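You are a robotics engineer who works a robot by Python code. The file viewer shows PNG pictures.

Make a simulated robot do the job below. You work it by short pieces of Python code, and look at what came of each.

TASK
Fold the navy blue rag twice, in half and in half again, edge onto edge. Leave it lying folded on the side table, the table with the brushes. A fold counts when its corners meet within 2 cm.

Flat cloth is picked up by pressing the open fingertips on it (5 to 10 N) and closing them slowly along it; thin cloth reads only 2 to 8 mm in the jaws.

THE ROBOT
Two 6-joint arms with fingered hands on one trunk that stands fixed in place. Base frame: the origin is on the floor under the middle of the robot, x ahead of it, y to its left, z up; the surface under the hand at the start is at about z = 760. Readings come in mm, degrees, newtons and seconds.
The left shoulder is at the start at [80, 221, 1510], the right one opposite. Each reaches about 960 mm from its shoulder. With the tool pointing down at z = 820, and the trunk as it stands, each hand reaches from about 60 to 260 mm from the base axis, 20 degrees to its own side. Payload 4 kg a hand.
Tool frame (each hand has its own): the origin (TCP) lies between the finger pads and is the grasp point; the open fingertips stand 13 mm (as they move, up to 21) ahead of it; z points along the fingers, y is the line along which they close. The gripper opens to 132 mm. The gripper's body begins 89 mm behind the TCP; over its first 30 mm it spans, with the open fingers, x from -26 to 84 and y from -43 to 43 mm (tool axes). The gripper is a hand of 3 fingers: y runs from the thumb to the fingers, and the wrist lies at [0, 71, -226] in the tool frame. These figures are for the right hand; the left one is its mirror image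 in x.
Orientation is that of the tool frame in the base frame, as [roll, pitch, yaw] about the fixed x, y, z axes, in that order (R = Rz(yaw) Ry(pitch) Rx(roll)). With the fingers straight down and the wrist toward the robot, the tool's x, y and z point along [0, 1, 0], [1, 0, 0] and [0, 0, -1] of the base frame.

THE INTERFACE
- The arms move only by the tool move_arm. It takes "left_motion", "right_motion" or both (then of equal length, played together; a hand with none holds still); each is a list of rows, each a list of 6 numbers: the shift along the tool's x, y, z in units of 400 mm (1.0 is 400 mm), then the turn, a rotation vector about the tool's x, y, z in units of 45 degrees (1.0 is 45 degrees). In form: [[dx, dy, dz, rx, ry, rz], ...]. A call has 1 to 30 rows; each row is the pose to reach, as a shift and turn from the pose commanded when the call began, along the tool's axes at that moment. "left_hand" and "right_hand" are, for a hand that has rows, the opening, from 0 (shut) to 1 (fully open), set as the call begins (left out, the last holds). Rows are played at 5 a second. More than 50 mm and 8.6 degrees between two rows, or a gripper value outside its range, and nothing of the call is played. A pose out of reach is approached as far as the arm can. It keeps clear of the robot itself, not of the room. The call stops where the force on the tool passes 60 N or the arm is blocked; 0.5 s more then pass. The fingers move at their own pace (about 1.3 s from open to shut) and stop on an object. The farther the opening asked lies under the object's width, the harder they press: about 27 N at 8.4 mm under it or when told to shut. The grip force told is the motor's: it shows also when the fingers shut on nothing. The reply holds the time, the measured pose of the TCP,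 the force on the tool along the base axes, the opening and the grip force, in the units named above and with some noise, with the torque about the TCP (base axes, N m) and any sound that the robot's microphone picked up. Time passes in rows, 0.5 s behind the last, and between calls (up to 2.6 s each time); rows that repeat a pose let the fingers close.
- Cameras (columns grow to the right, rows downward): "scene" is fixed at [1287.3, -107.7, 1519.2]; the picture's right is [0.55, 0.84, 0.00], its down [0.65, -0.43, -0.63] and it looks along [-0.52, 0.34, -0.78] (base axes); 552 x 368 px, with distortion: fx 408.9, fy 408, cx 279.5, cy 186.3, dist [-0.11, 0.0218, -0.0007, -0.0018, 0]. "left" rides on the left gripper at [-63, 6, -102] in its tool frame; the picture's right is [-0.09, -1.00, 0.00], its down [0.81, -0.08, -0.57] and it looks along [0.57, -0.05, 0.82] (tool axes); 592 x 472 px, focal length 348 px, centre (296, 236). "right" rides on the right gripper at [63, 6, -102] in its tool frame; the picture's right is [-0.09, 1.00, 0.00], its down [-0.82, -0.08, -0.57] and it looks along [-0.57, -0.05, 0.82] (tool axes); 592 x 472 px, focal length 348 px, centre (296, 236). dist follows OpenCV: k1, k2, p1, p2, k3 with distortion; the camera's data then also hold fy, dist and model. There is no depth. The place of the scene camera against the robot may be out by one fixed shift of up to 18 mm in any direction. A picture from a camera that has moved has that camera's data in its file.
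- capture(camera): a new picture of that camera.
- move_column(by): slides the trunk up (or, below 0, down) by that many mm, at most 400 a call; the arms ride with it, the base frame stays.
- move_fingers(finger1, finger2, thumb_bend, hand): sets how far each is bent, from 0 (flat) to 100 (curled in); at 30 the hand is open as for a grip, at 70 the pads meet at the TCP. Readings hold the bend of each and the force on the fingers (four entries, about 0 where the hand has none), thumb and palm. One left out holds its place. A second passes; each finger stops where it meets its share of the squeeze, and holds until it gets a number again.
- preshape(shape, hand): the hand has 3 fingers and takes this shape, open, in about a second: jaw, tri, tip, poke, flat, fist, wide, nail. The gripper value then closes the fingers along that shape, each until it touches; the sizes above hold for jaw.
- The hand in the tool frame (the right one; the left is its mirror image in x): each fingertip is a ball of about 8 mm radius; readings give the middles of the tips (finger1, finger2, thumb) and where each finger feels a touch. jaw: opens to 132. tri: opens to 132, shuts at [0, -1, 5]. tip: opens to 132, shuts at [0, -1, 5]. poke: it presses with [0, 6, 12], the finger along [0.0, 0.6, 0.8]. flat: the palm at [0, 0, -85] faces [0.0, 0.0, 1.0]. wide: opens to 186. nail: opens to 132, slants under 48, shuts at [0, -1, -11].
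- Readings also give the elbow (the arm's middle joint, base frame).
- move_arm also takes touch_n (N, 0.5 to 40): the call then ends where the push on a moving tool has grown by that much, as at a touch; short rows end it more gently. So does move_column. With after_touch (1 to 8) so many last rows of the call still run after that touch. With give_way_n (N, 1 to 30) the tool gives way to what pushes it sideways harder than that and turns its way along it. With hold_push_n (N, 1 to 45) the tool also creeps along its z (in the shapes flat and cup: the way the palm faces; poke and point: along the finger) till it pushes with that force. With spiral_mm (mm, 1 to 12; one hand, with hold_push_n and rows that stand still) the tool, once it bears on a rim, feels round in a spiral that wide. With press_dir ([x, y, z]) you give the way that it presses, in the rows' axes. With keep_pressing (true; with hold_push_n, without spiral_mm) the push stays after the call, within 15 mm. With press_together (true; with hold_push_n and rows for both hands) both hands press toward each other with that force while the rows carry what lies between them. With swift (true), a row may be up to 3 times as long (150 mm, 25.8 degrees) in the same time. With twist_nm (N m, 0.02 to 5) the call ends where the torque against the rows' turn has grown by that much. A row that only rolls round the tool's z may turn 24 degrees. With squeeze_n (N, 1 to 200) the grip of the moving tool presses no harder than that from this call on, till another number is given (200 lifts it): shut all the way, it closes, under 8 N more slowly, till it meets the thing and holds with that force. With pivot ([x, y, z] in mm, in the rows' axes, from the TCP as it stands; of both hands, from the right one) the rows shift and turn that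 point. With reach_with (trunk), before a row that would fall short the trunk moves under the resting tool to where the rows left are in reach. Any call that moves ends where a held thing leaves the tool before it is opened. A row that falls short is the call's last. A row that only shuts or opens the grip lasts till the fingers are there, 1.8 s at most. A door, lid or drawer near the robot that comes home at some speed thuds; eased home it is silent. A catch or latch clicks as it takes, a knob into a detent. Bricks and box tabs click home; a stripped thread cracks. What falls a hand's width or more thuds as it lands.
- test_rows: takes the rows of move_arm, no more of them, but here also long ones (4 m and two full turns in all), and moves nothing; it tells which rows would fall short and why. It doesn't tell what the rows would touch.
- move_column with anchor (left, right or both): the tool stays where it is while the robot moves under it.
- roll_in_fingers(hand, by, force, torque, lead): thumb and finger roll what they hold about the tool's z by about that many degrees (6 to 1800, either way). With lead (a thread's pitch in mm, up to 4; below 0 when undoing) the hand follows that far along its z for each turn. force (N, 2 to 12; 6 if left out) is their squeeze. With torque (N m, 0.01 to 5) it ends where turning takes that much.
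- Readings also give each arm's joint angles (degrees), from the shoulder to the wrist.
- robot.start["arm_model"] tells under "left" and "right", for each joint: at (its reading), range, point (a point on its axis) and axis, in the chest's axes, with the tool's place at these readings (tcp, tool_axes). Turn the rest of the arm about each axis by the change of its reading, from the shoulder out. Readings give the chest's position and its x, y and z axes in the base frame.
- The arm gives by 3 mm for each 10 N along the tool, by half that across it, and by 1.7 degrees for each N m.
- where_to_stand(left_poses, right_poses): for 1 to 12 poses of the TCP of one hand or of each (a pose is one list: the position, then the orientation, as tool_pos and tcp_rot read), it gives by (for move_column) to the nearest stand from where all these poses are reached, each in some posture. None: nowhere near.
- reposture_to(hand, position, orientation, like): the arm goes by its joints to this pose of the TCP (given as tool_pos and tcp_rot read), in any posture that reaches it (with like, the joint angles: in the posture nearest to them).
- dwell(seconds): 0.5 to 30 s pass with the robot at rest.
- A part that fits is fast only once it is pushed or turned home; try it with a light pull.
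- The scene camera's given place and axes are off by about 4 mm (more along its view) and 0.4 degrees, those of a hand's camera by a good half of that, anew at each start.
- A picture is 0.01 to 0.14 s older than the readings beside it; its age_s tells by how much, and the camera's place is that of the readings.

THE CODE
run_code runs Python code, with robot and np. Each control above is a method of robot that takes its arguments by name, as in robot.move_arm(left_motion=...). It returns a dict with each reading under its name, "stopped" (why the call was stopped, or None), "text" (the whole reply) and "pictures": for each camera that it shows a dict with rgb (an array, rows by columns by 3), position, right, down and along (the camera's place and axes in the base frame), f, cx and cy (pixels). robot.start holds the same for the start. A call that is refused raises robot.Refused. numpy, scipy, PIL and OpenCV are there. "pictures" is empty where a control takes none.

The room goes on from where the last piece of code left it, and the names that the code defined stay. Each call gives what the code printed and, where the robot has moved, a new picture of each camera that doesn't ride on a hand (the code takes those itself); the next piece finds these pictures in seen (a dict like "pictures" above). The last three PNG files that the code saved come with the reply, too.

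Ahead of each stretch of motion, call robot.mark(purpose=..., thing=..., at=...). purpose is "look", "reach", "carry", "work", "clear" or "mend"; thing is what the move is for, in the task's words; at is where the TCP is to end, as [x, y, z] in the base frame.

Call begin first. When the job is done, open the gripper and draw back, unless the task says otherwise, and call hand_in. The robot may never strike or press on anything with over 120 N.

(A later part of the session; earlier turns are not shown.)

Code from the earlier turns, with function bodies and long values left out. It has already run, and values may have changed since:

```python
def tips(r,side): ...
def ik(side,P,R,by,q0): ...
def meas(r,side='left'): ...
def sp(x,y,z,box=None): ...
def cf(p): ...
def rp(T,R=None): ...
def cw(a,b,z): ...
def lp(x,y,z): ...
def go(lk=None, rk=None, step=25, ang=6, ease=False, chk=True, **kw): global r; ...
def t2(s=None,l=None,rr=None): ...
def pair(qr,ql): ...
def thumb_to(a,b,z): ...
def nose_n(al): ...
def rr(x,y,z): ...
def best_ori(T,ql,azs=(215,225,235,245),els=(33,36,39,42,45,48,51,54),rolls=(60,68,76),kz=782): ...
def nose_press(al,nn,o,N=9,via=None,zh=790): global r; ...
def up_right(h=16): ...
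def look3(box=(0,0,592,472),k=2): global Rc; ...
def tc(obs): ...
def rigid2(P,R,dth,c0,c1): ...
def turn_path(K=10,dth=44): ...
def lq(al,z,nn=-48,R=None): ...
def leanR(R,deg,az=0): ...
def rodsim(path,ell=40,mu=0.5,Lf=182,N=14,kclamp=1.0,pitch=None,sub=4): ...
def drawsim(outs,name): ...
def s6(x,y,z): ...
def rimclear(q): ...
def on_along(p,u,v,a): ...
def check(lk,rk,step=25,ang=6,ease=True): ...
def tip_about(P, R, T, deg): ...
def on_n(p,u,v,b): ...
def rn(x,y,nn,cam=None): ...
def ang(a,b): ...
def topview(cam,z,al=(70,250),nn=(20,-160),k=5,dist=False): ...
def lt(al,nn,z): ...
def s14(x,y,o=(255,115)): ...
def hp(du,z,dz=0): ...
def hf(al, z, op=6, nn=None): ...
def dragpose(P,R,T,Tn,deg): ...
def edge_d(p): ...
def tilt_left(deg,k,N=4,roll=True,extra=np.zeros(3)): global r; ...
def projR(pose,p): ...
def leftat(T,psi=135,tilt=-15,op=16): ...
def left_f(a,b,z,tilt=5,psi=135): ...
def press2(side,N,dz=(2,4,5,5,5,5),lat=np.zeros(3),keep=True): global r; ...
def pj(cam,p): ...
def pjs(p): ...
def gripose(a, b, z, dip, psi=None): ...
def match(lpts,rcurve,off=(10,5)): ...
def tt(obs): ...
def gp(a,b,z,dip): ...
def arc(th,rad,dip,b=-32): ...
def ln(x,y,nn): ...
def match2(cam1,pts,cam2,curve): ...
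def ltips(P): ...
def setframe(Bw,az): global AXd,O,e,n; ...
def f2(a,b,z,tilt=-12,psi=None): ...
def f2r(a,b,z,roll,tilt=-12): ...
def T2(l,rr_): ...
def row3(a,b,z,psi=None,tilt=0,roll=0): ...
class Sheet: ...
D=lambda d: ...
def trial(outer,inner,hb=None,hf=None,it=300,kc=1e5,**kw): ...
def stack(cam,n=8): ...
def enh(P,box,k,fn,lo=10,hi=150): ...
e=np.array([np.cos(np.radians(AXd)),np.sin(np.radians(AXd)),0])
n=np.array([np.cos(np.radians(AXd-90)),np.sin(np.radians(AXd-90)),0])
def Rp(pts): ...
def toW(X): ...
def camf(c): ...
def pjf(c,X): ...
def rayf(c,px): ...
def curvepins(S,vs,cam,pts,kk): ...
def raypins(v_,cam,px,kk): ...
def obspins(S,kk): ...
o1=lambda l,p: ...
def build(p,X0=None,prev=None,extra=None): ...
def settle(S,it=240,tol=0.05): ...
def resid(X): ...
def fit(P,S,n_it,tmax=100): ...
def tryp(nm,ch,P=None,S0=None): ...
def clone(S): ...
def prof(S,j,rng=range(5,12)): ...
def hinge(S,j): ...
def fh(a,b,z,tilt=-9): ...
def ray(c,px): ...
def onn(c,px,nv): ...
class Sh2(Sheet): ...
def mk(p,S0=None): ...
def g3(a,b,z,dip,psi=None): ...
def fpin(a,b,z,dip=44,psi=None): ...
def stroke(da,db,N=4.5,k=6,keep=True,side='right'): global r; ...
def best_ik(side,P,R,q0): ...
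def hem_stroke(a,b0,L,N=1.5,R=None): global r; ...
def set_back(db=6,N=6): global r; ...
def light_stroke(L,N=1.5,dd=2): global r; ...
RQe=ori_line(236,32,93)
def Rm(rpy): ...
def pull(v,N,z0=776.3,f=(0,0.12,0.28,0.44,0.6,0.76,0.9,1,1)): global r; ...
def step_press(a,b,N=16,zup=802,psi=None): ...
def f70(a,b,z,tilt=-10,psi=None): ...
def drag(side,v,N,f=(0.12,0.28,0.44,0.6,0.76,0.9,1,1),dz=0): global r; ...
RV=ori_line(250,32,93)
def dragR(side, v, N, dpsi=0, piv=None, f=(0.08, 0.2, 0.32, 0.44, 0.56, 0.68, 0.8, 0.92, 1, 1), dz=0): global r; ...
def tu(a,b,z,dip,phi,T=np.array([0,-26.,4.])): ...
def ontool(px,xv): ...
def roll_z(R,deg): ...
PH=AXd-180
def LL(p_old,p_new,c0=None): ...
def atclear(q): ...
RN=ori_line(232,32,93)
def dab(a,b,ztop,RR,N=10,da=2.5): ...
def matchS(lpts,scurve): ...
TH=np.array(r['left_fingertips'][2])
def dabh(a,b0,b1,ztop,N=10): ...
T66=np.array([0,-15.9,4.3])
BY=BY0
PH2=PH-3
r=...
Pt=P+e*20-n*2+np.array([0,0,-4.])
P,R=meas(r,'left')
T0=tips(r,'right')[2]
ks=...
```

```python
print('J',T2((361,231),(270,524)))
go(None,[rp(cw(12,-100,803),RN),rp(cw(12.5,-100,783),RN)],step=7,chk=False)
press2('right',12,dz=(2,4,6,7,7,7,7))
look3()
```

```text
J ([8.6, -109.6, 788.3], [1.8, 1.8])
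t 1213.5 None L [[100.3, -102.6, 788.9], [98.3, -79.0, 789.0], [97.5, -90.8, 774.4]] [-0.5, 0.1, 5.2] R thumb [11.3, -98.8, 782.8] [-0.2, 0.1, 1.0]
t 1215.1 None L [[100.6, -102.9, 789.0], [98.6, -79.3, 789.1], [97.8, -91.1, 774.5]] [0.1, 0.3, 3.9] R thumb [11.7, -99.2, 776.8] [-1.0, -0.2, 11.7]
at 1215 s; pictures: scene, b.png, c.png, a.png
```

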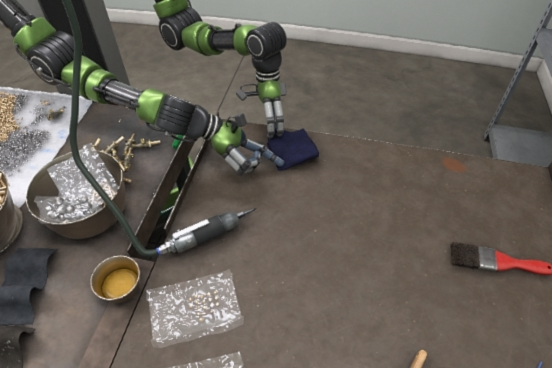

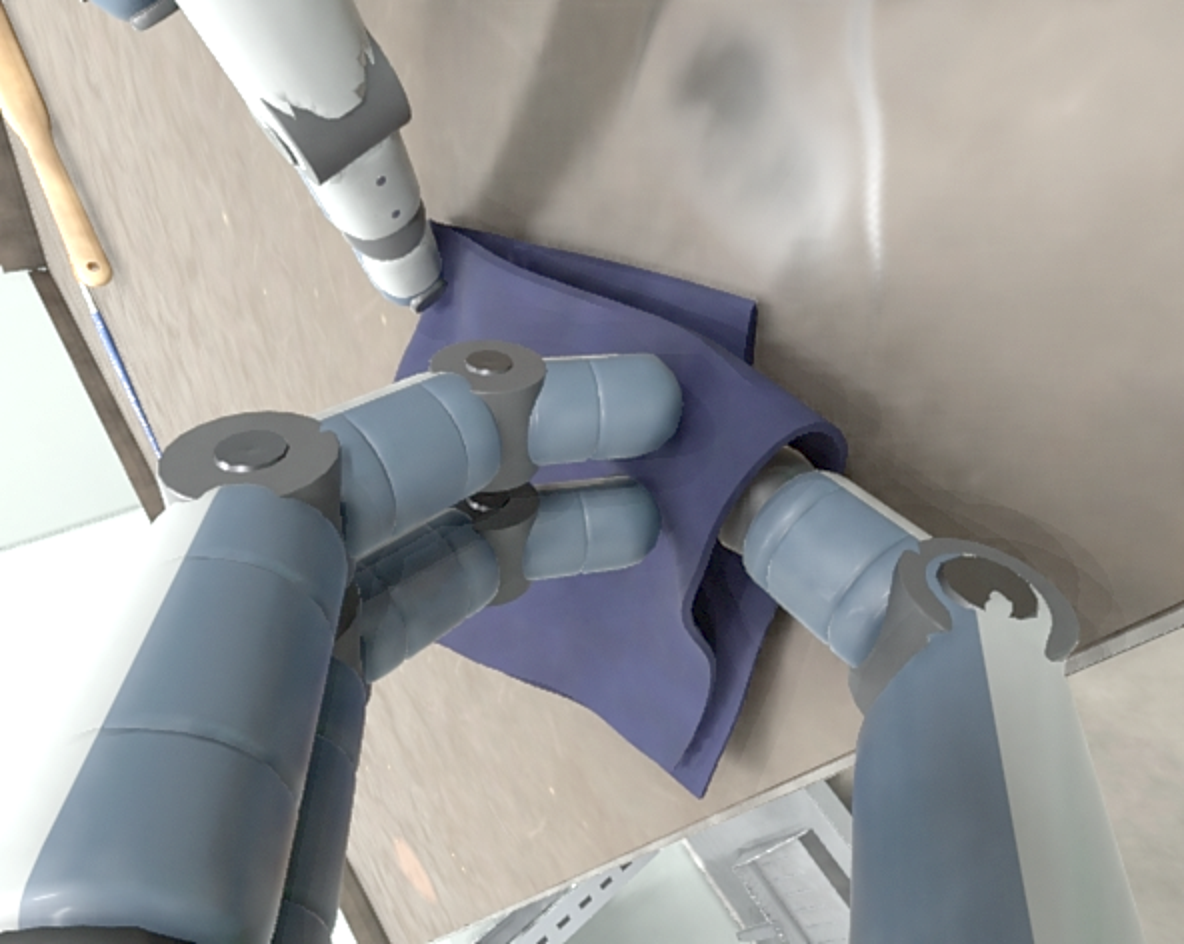

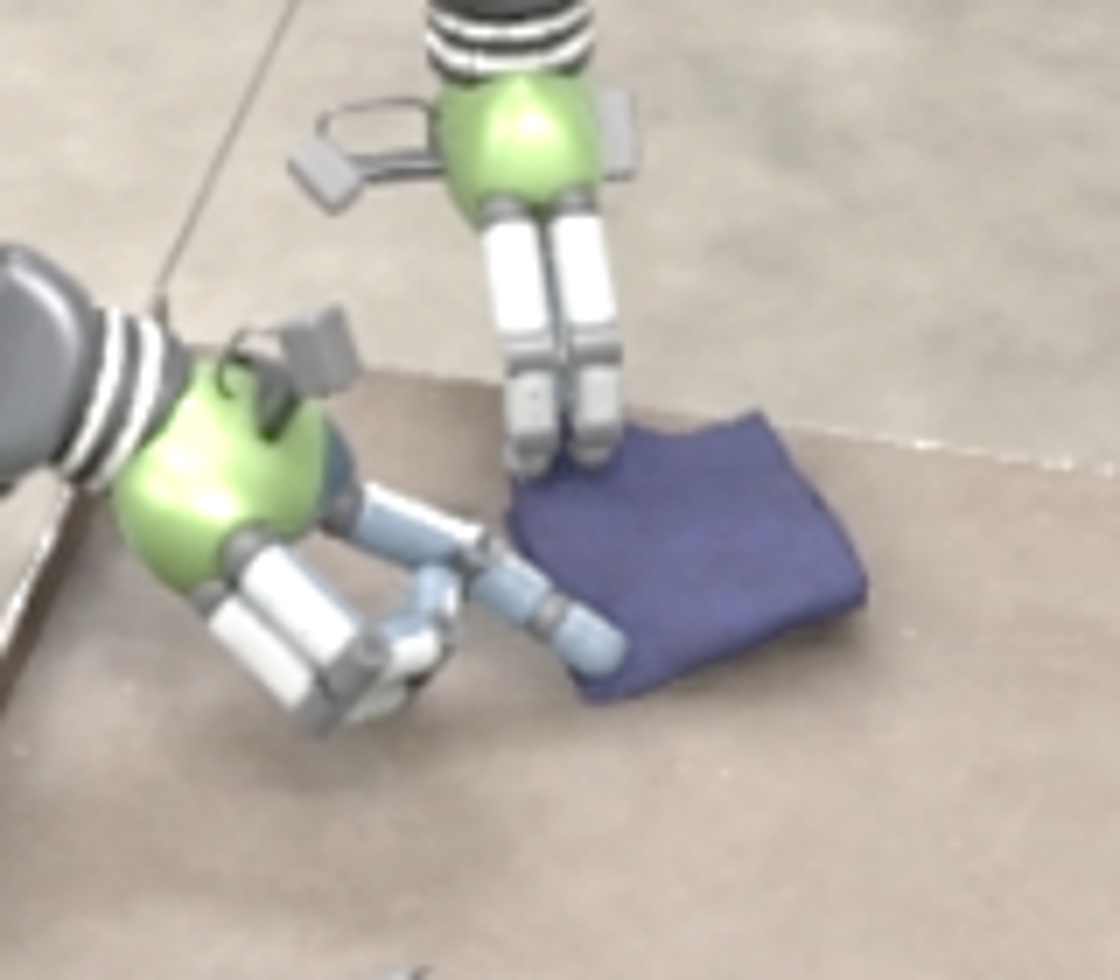

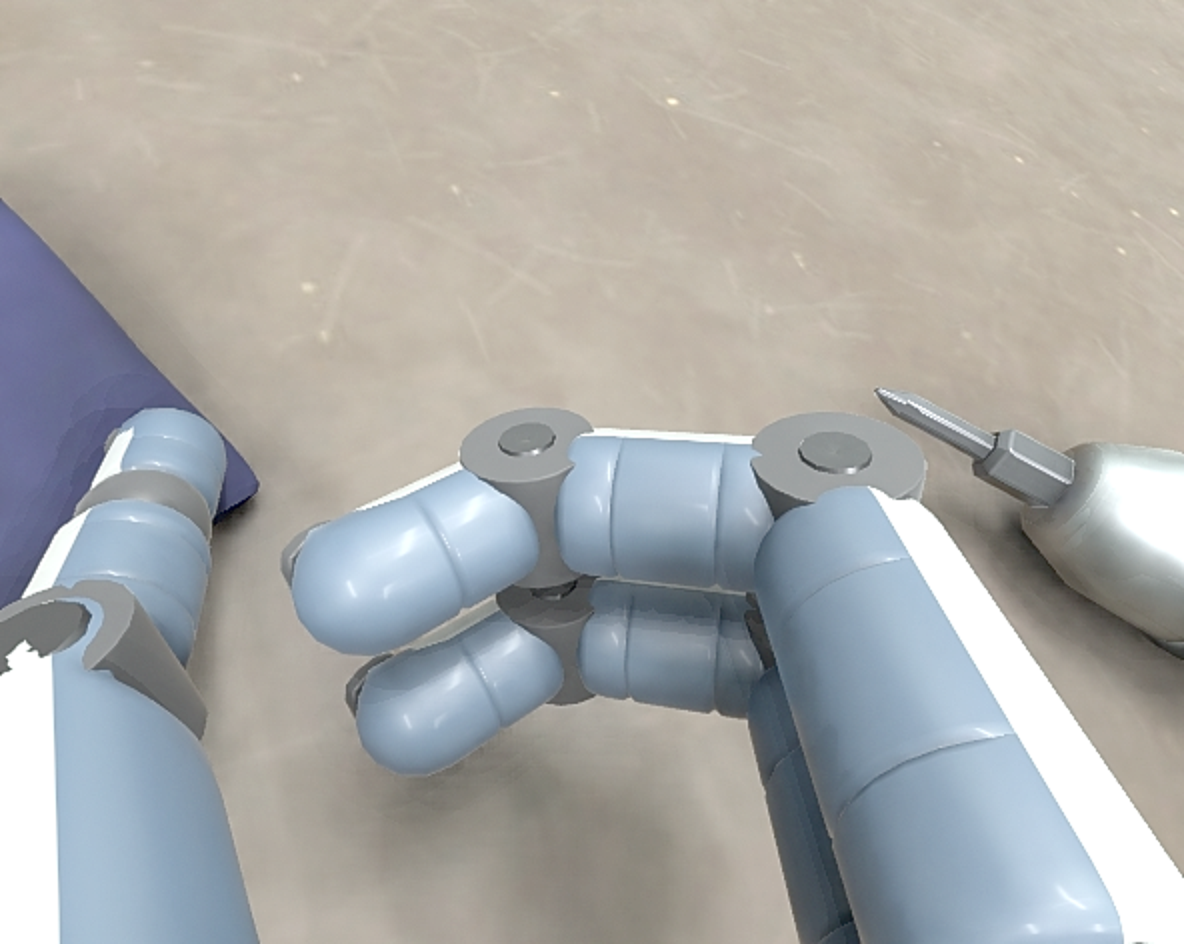

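```python
print([cf(sp(*p)).tolist() for p in [(592,701,765),(690,675,768),(770,640,773),(866,603,778)]], rr(259+9,487+3,765))
robot.mark(purpose='work',thing='navy blue rag',at=rp(cw(13,-68,776),RN)[0].round().tolist())
dab(13,-68,805,RN,N=12,da=0)
look3()
```

```text
[[-1.4, -101.5, 765.0], [0.1, -65.8, 768.0], [5.4, -35.4, 773.0], [10.5, 1.1, 778.0]] [   1.4 -105.6  765. ]
rows 5 err 0.0 gap 28.0 hose 104.0 low 904.0
t 1216.9 None L [[100.3, -102.6, 788.9], [98.3, -79.0, 789.0], [97.5, -90.8, 774.4]] [-0.2, 0.2, 4.6] R thumb [11.2, -67.6, 801.1] [-0.6, -0.7, 1.1]
t 1218.0 None L [[100.3, -102.6, 788.9], [98.3, -79.0, 789.0], [97.5, -90.8, 774.4]] [-0.6, 0.7, 5.6] R thumb [14.6, -69.6, 783.0] [-0.2, -0.8, 0.6]
t 1219.3 None L [[100.4, -102.7, 789.0], [98.3, -79.1, 789.1], [97.6, -90.9, 774.5]] [0.3, 0.6, 4.3] R thumb [14.2, -68.4, 776.6] [-2.8, -1.7, 10.2]
at 1219 s; pictures: scene, b.png, c.png, a.png
```

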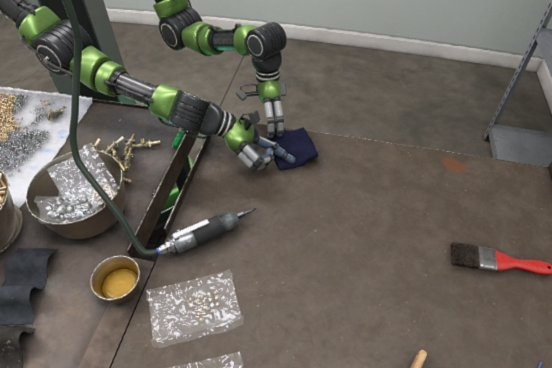

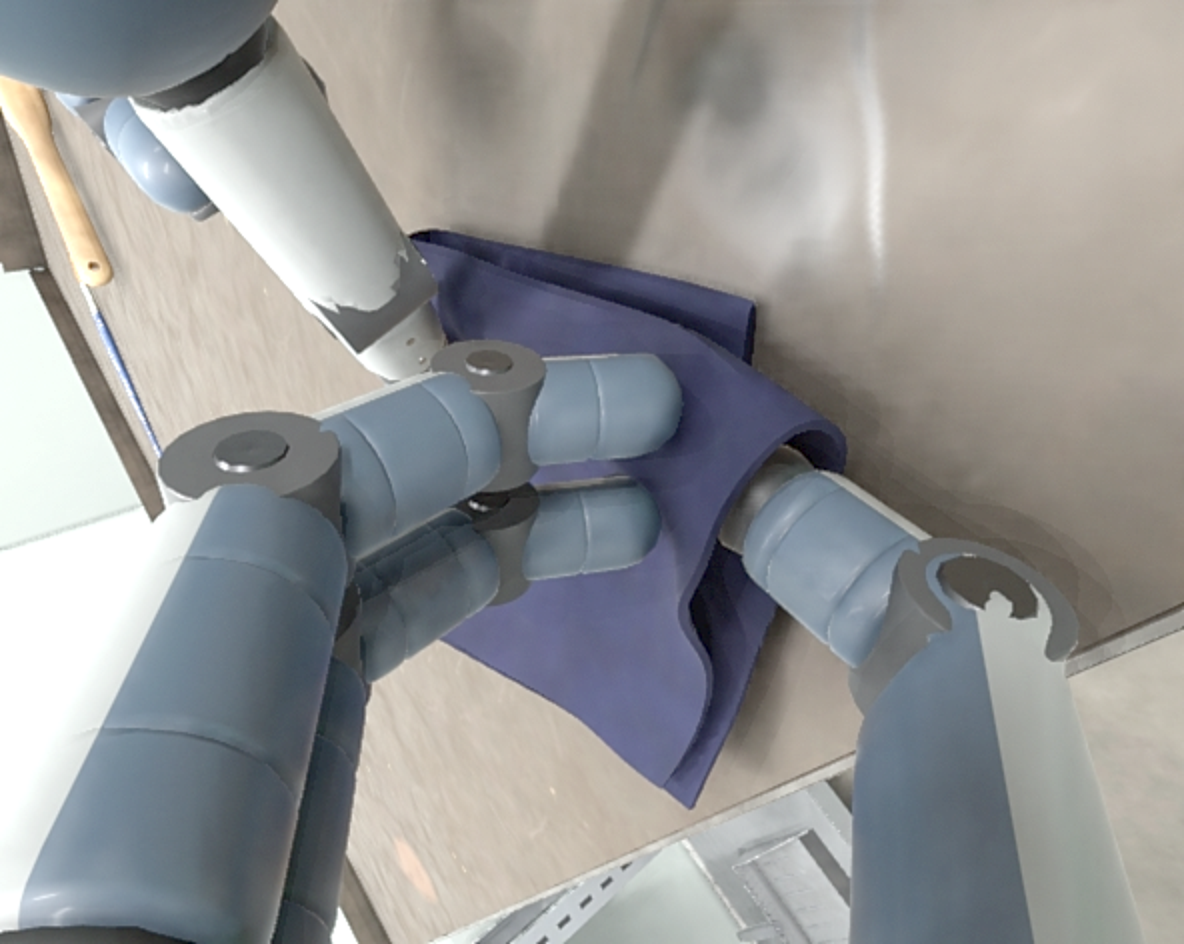

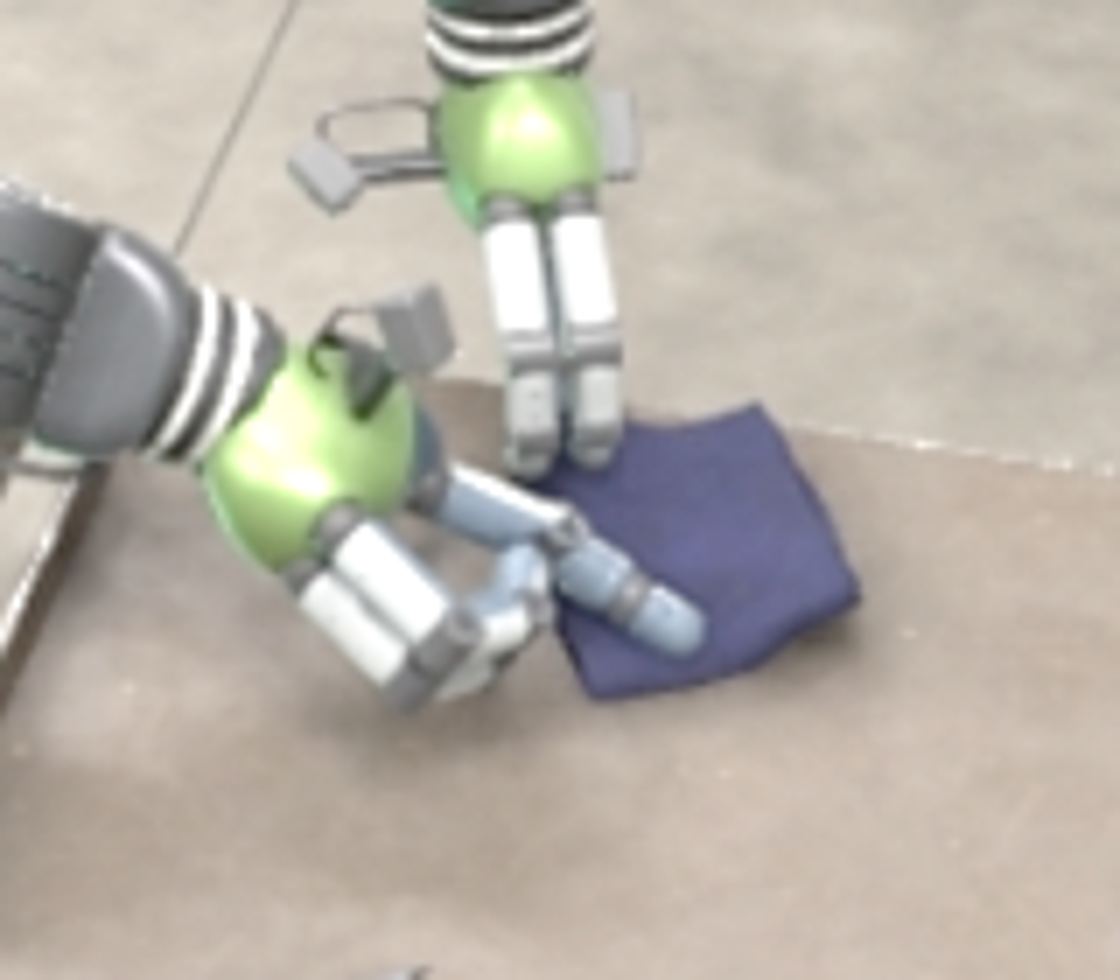

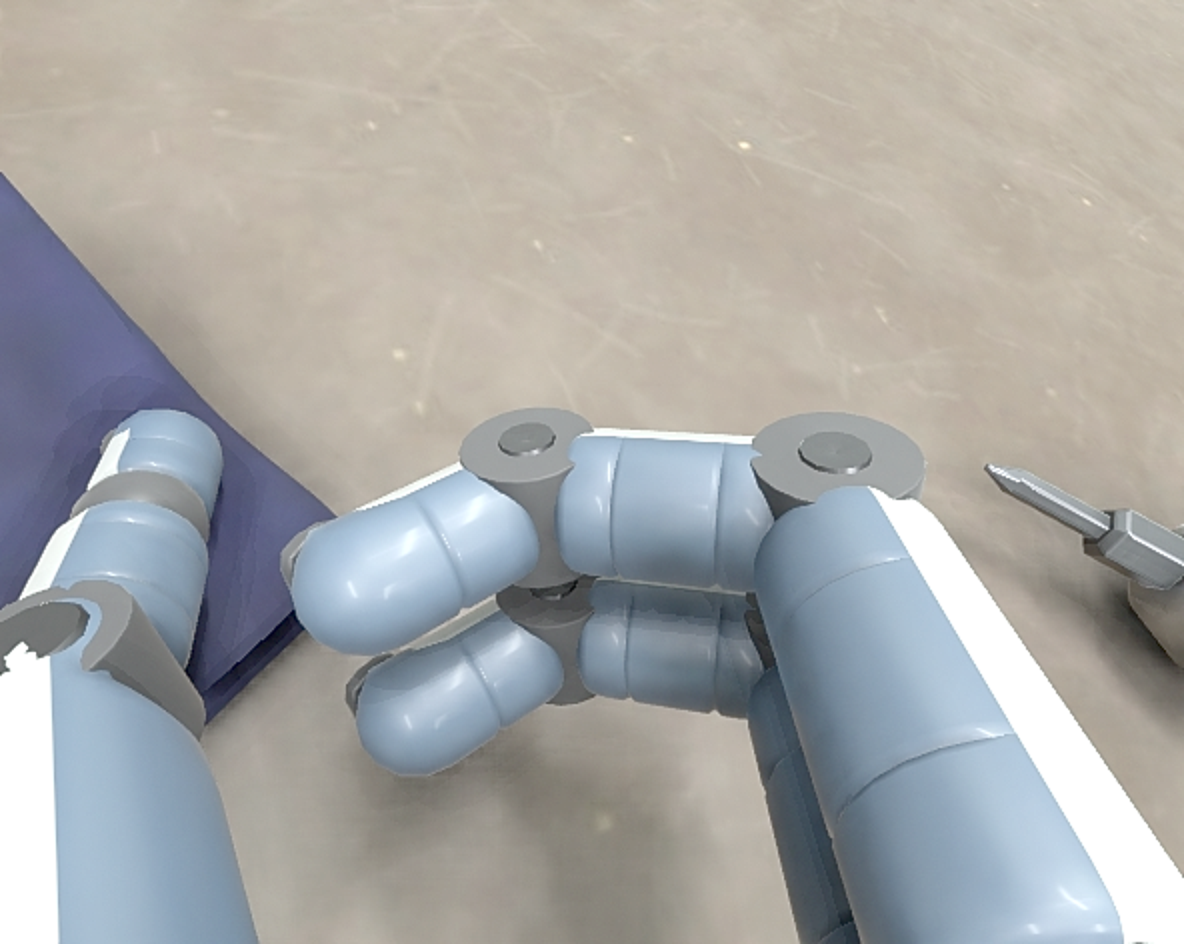

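```python
P,R=meas(r,'left')
robot.mark(purpose='clear',thing='navy blue rag',at=tu(120,-45,820,42,PH2,T66)[0].round().tolist())
go([(P+np.array([0,0,13.]),R)],None,step=7,chk=False)
r=robot.move_fingers(hand='left',finger1=68,finger2=68); print(r['left_bend'])
P,R=meas(r,'left')
go([(P+e*18+np.array([0,0,2.])+n*2,R),(P+e*40+np.array([0,0,5.])+n*6,R),tu(140,-62,808,42,PH2,T66),tu(122,-58,820,42,PH2,T66)],None,step=13,chk=False)
print(r['left_bend'],pair(np.array(r['right_joint angles']),np.array(r['left_joint angles'])))
look3()
```

```text
t 1220.2 None L [[100.7, -101.6, 800.9], [99.3, -77.4, 801.9], [97.9, -90.0, 784.9]] [0.7, -0.1, 0.0] R thumb [13.8, -68.1, 776.3] [-2.6, -0.8, 10.6]
[69.0, 68.0, 66.0]
t 1224.4 None L [[104.3, -70.9, 839.4], [102.3, -47.3, 839.6], [121.4, -58.9, 820.4]] [0.2, -0.1, -0.5] R thumb [13.6, -67.6, 775.8] [-1.9, -1.0, 10.7]
[69.0, 68.0, 66.0] (57, 'thumb2', [712.0, 278.0, 797.0], 'fing', [662.0, 340.0, 839.0])
at 1224 s; pictures: scene, b.png, c.png, a.png
```

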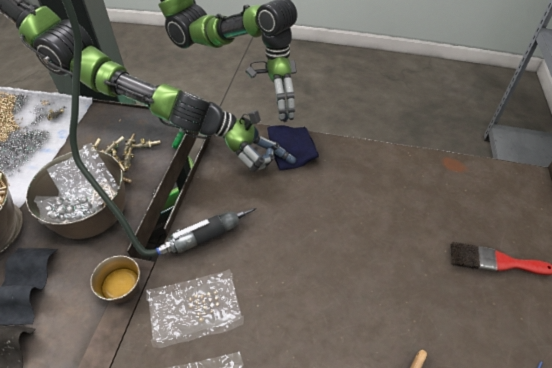

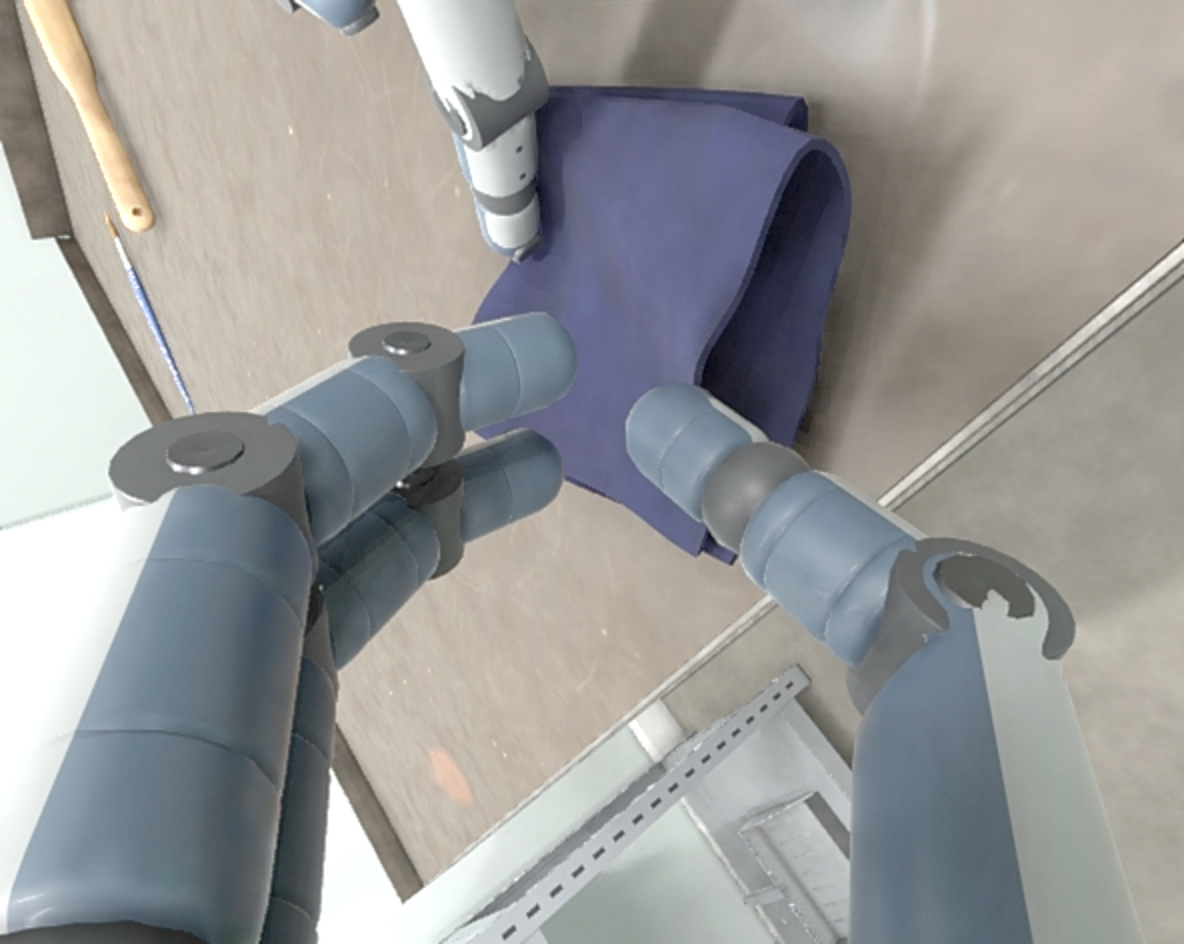

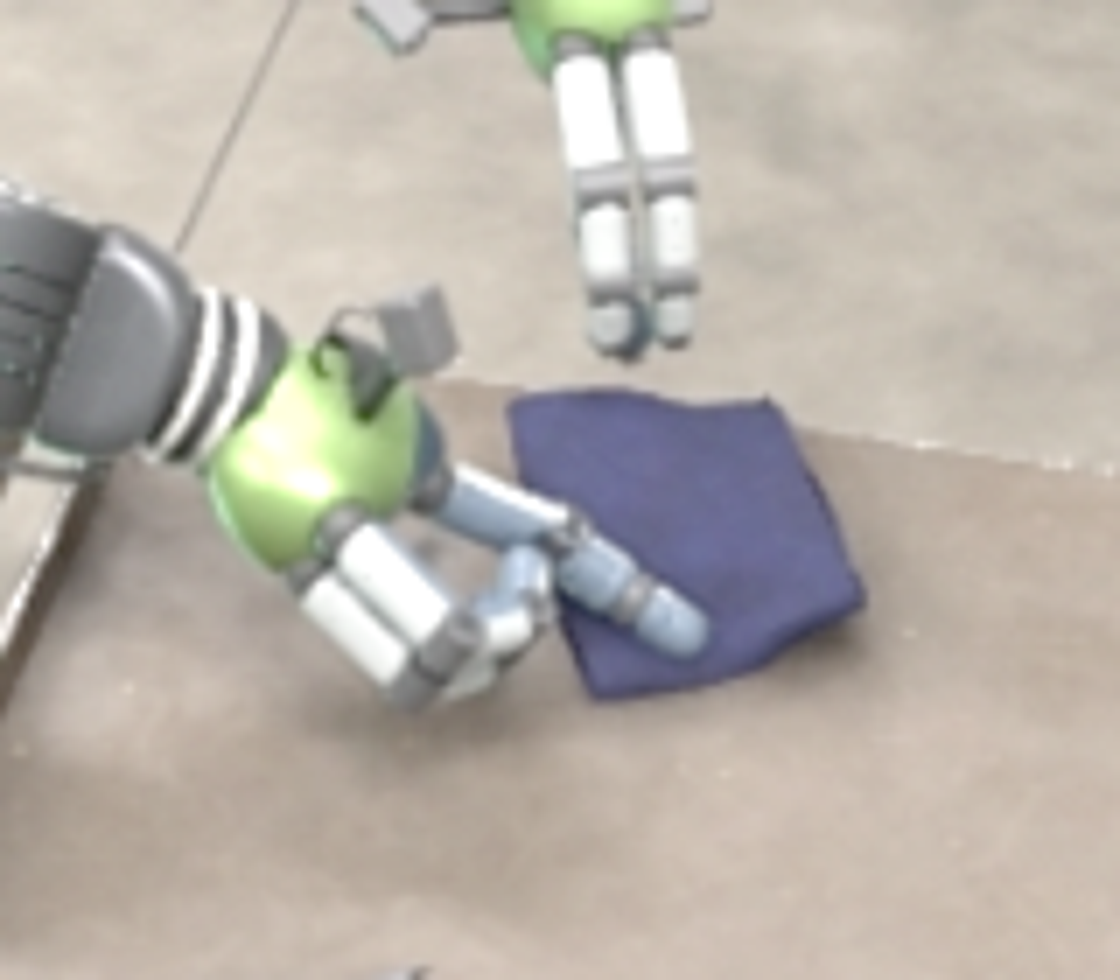

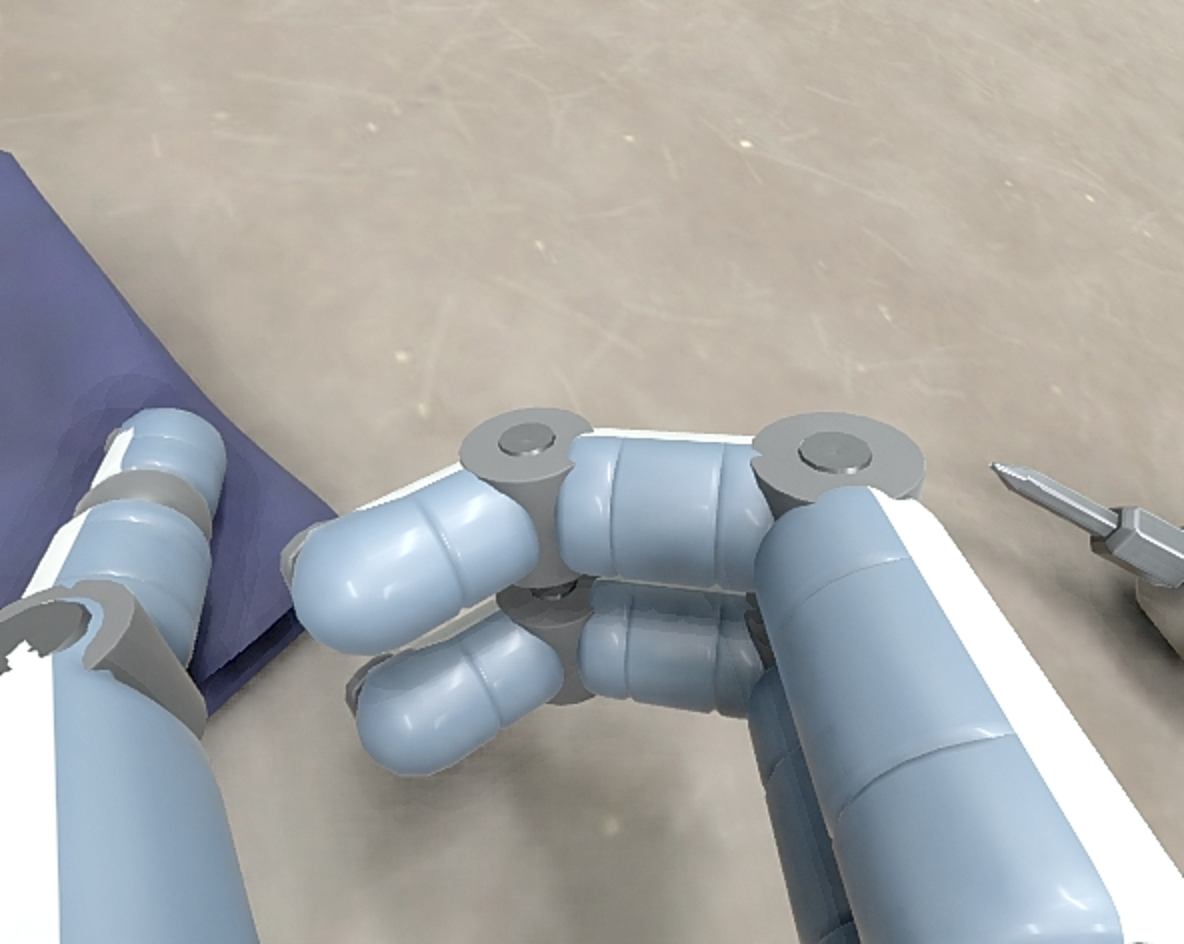

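```python
print('nose end',t2(s=(863,603),rr=(12+9,153+3)),'C',t2(s=(768,402),l=(697,556)),'D',lp(732,564,777),'NR',t2(s=(508,403),l=(820,142)),'NL',lp(802,98,768))
print([t2(s=a,rr=(b[0]+9,b[1]+3)) for a,b in [((800,632),(100,265)),((765,655),(165,350))]])
LH=32
for ph in (PH-3,PH-15,PH-25):
  for b in (-15,-25,-38):
    ql,e1=ik('left',*tu(12,b,776,42,ph,TH),BY,np.array(r['left_joint angles'])); print(round(ph-PH),b,round(e1,1),pair(np.array(r['right_joint angles']),ql))
```

```text
nose end ([-0.2, -3.8, 791.8], 1.2) C ([107.1, -7.4, 790.8], 1.5) D [109.2   2.9 777. ] NR ([120.7, -104.5, 796.8], 0.2) NL [  97.2 -108.6  768. ]
[([0.2, -25.8, 781.5], 1.0), ([0.6, -39.0, 770.2], 0.8)]
-3 -15 0.0 (34, 'thumb', [743.0, 303.0, 774.0], 'thumb', [765.0, 353.0, 776.0])
-3 -25 0.0 (24, 'thumb', [743.0, 303.0, 774.0], 'thumb', [761.0, 343.0, 776.0])
-3 -38 0.0 (11, 'thumb', [743.0, 303.0, 774.0], 'thumb', [757.0, 331.0, 776.0])
-15 -15 0.0 (34, 'thumb', [743.0, 303.0, 774.0], 'thumb', [765.0, 353.0, 776.0])
-15 -25 0.0 (24, 'thumb', [743.0, 303.0, 774.0], 'thumb', [762.0, 343.0, 776.0])
-15 -38 0.0 (11, 'thumb', [743.0, 303.0, 774.0], 'thumb', [757.0, 331.0, 776.0])
-25 -15 0.0 (34, 'thumb', [743.0, 303.0, 774.0], 'thumb', [765.0, 353.0, 776.0])
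-25 -25 0.0 (24, 'thumb', [743.0, 303.0, 774.0], 'thumb', [762.0, 344.0, 776.0])
-25 -38 0.0 (11, 'thumb', [743.0, 303.0, 774.0], 'thumb', [757.0, 331.0, 776.0])
at 1224 s; pictures: none, as the robot has not moved
```

```python
robot.mark(purpose='work',thing='navy blue rag',at=tu(10,-19,776,42,PH2,TH)[0].round().tolist())
ok=go([tu(80,-25,830,42,PH2,TH),tu(8,-18,812,42,PH2,TH)],None,step=20,left_hand=0.36)
if ok:
    go([tu(8.5,-18,798,42,PH2,TH),tu(10,-18,782,42,PH2,TH)],None,step=7,chk=False)
    press2('left',11,dz=(2,4,6,7,7,7))
look3()
```

```text
rows 8 err 0.0 gap 30.0 hose 116.0 low 922.0
t 1226.6 None L [[-33.5, -32.5, 858.4], [-35.3, -8.0, 858.2], [10.0, -18.0, 811.4]] [-0.1, 0.1, -0.2] R thumb [13.5, -67.6, 775.8] [-0.9, -0.9, 10.8]
t 1228.1 None L [[-32.4, -32.8, 828.1], [-34.2, -8.2, 827.8], [9.5, -17.9, 781.9]] [0.2, 0.8, 0.1] R thumb [13.5, -67.6, 775.9] [-1.4, -0.7, 11.2]
t 1230.0 None L [[-31.3, -32.9, 819.7], [-33.1, -8.4, 819.5], [9.2, -18.7, 775.7]] [-0.6, -1.2, 13.6] R thumb [13.6, -67.9, 775.9] [-0.3, -0.6, 10.6]
at 1230 s; pictures: scene, b.png, c.png, a.png
```

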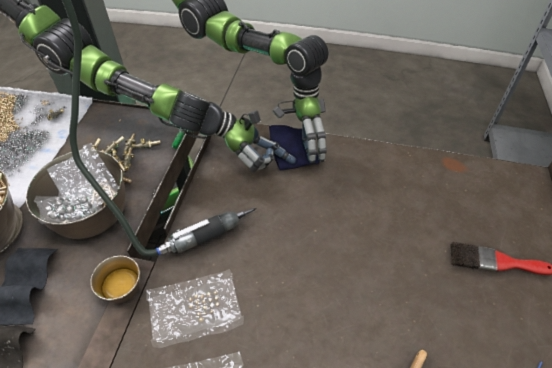

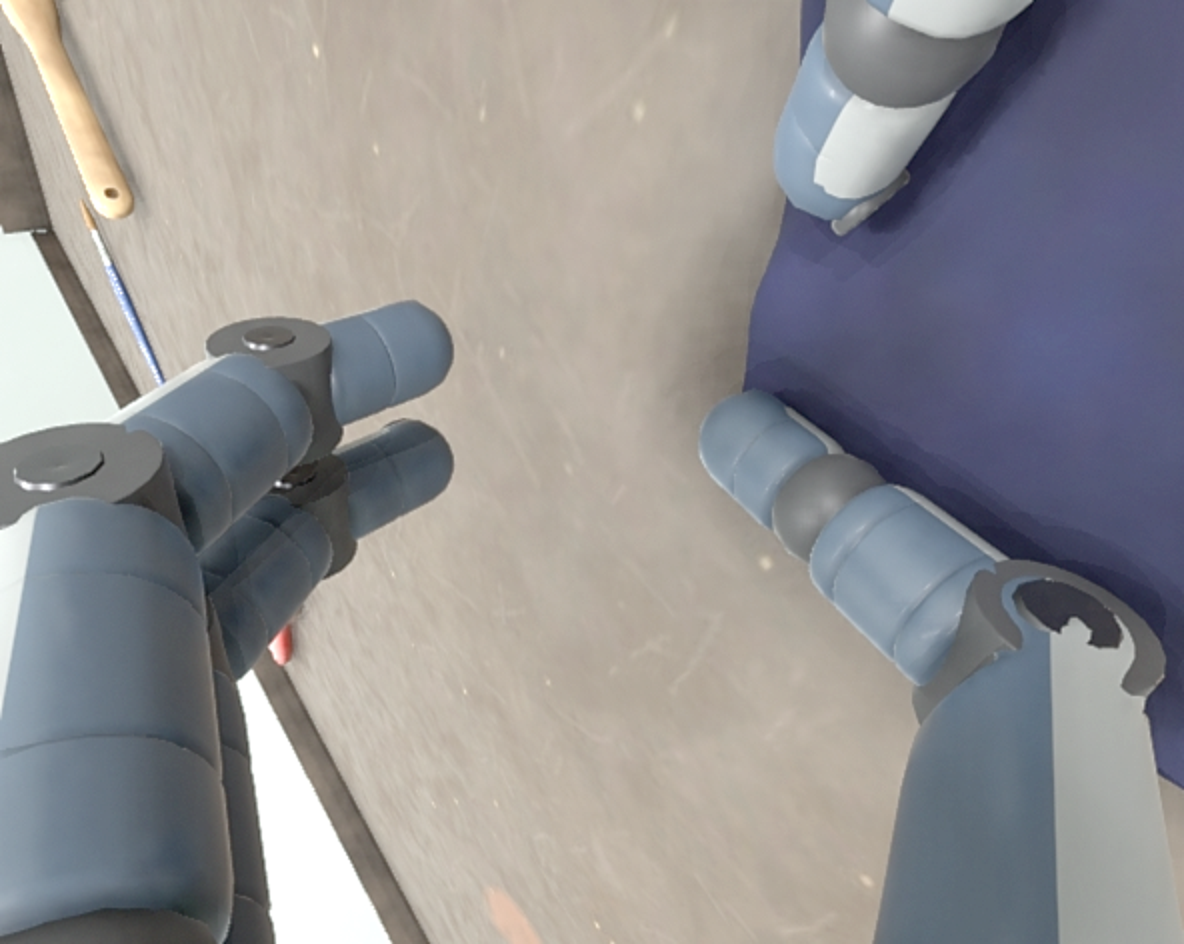

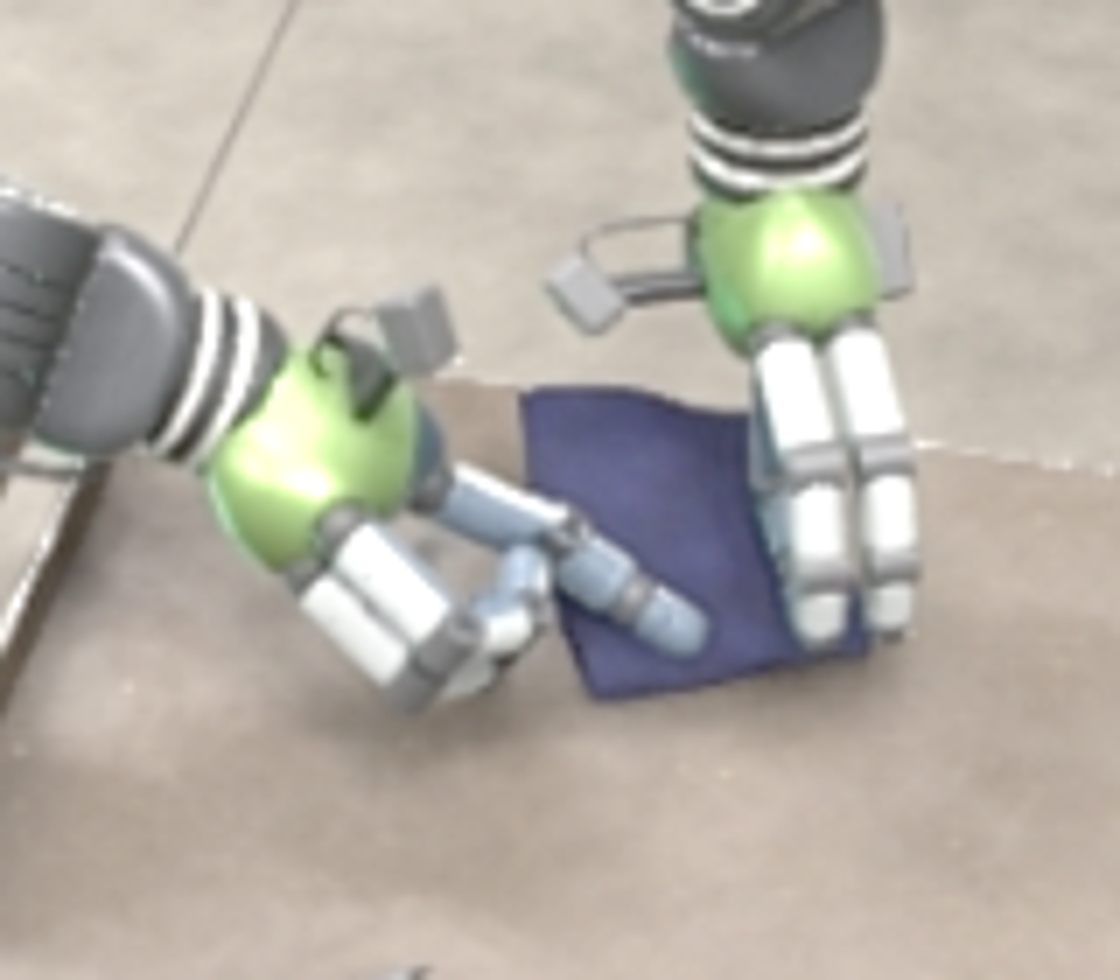

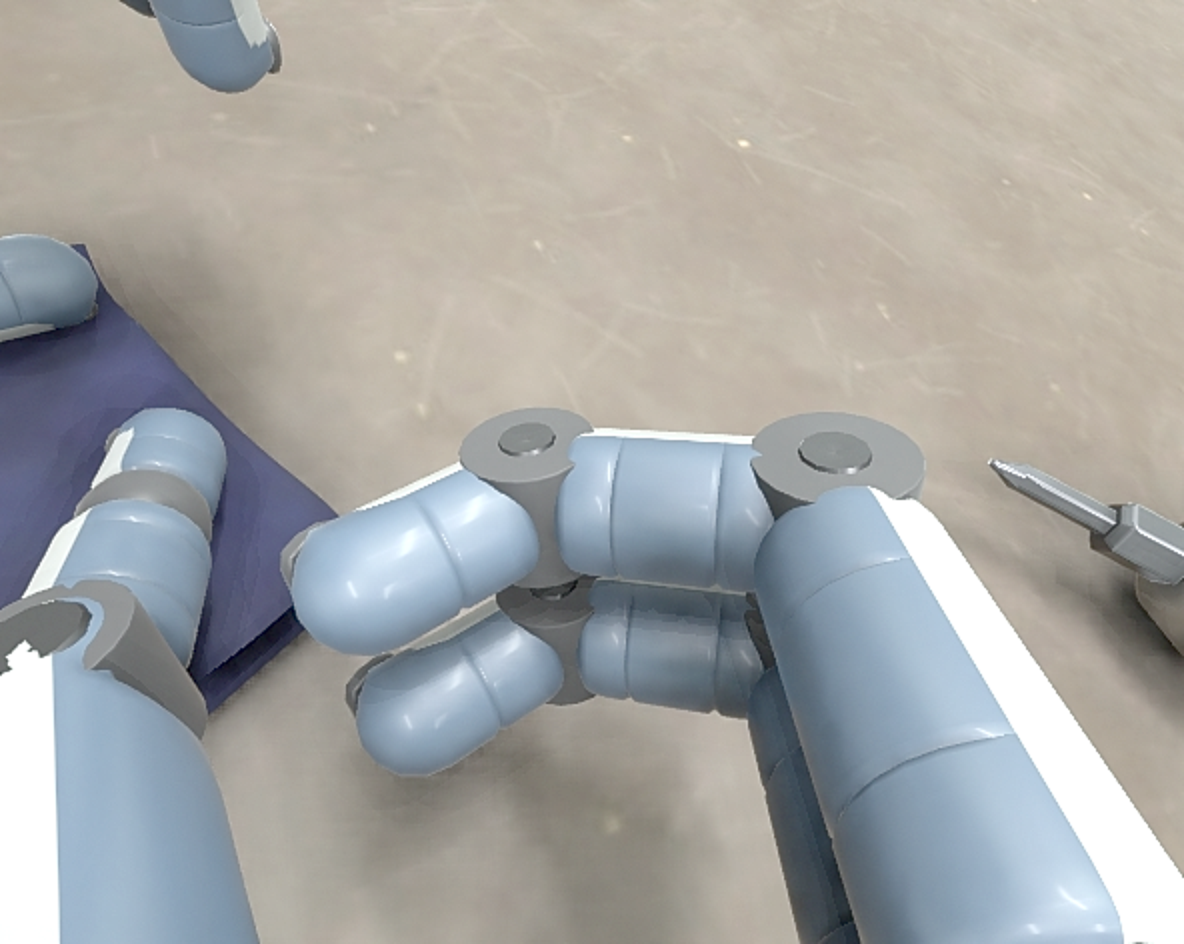

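```python
T0=tips(r,'right')[2]
kR=[rp(T0+np.array([0,0,18.]),RN),rp(T0+np.array([0,0,45.])-n*15,RN),rp(cw(50,-125,835),RQe),rp(cw(96,-140,832),RV)]
robot.mark(purpose='reach',thing='navy blue rag',at=kR[-1][0].round().tolist())
go(None,kR,step=18)
look3()
```

```text
rows 9 err 0.0 gap 18.0 hose 76.0 low 871.0
t 1232.4 None L [[-32.6, -32.1, 824.7], [-34.3, -7.6, 824.5], [12.3, -17.7, 775.5]] [0.8, -1.6, 11.3] R thumb [94.6, -142.6, 822.9] [0.5, 0.0, 0.1]
at 1232 s; pictures: scene, b.png, c.png, a.png
```

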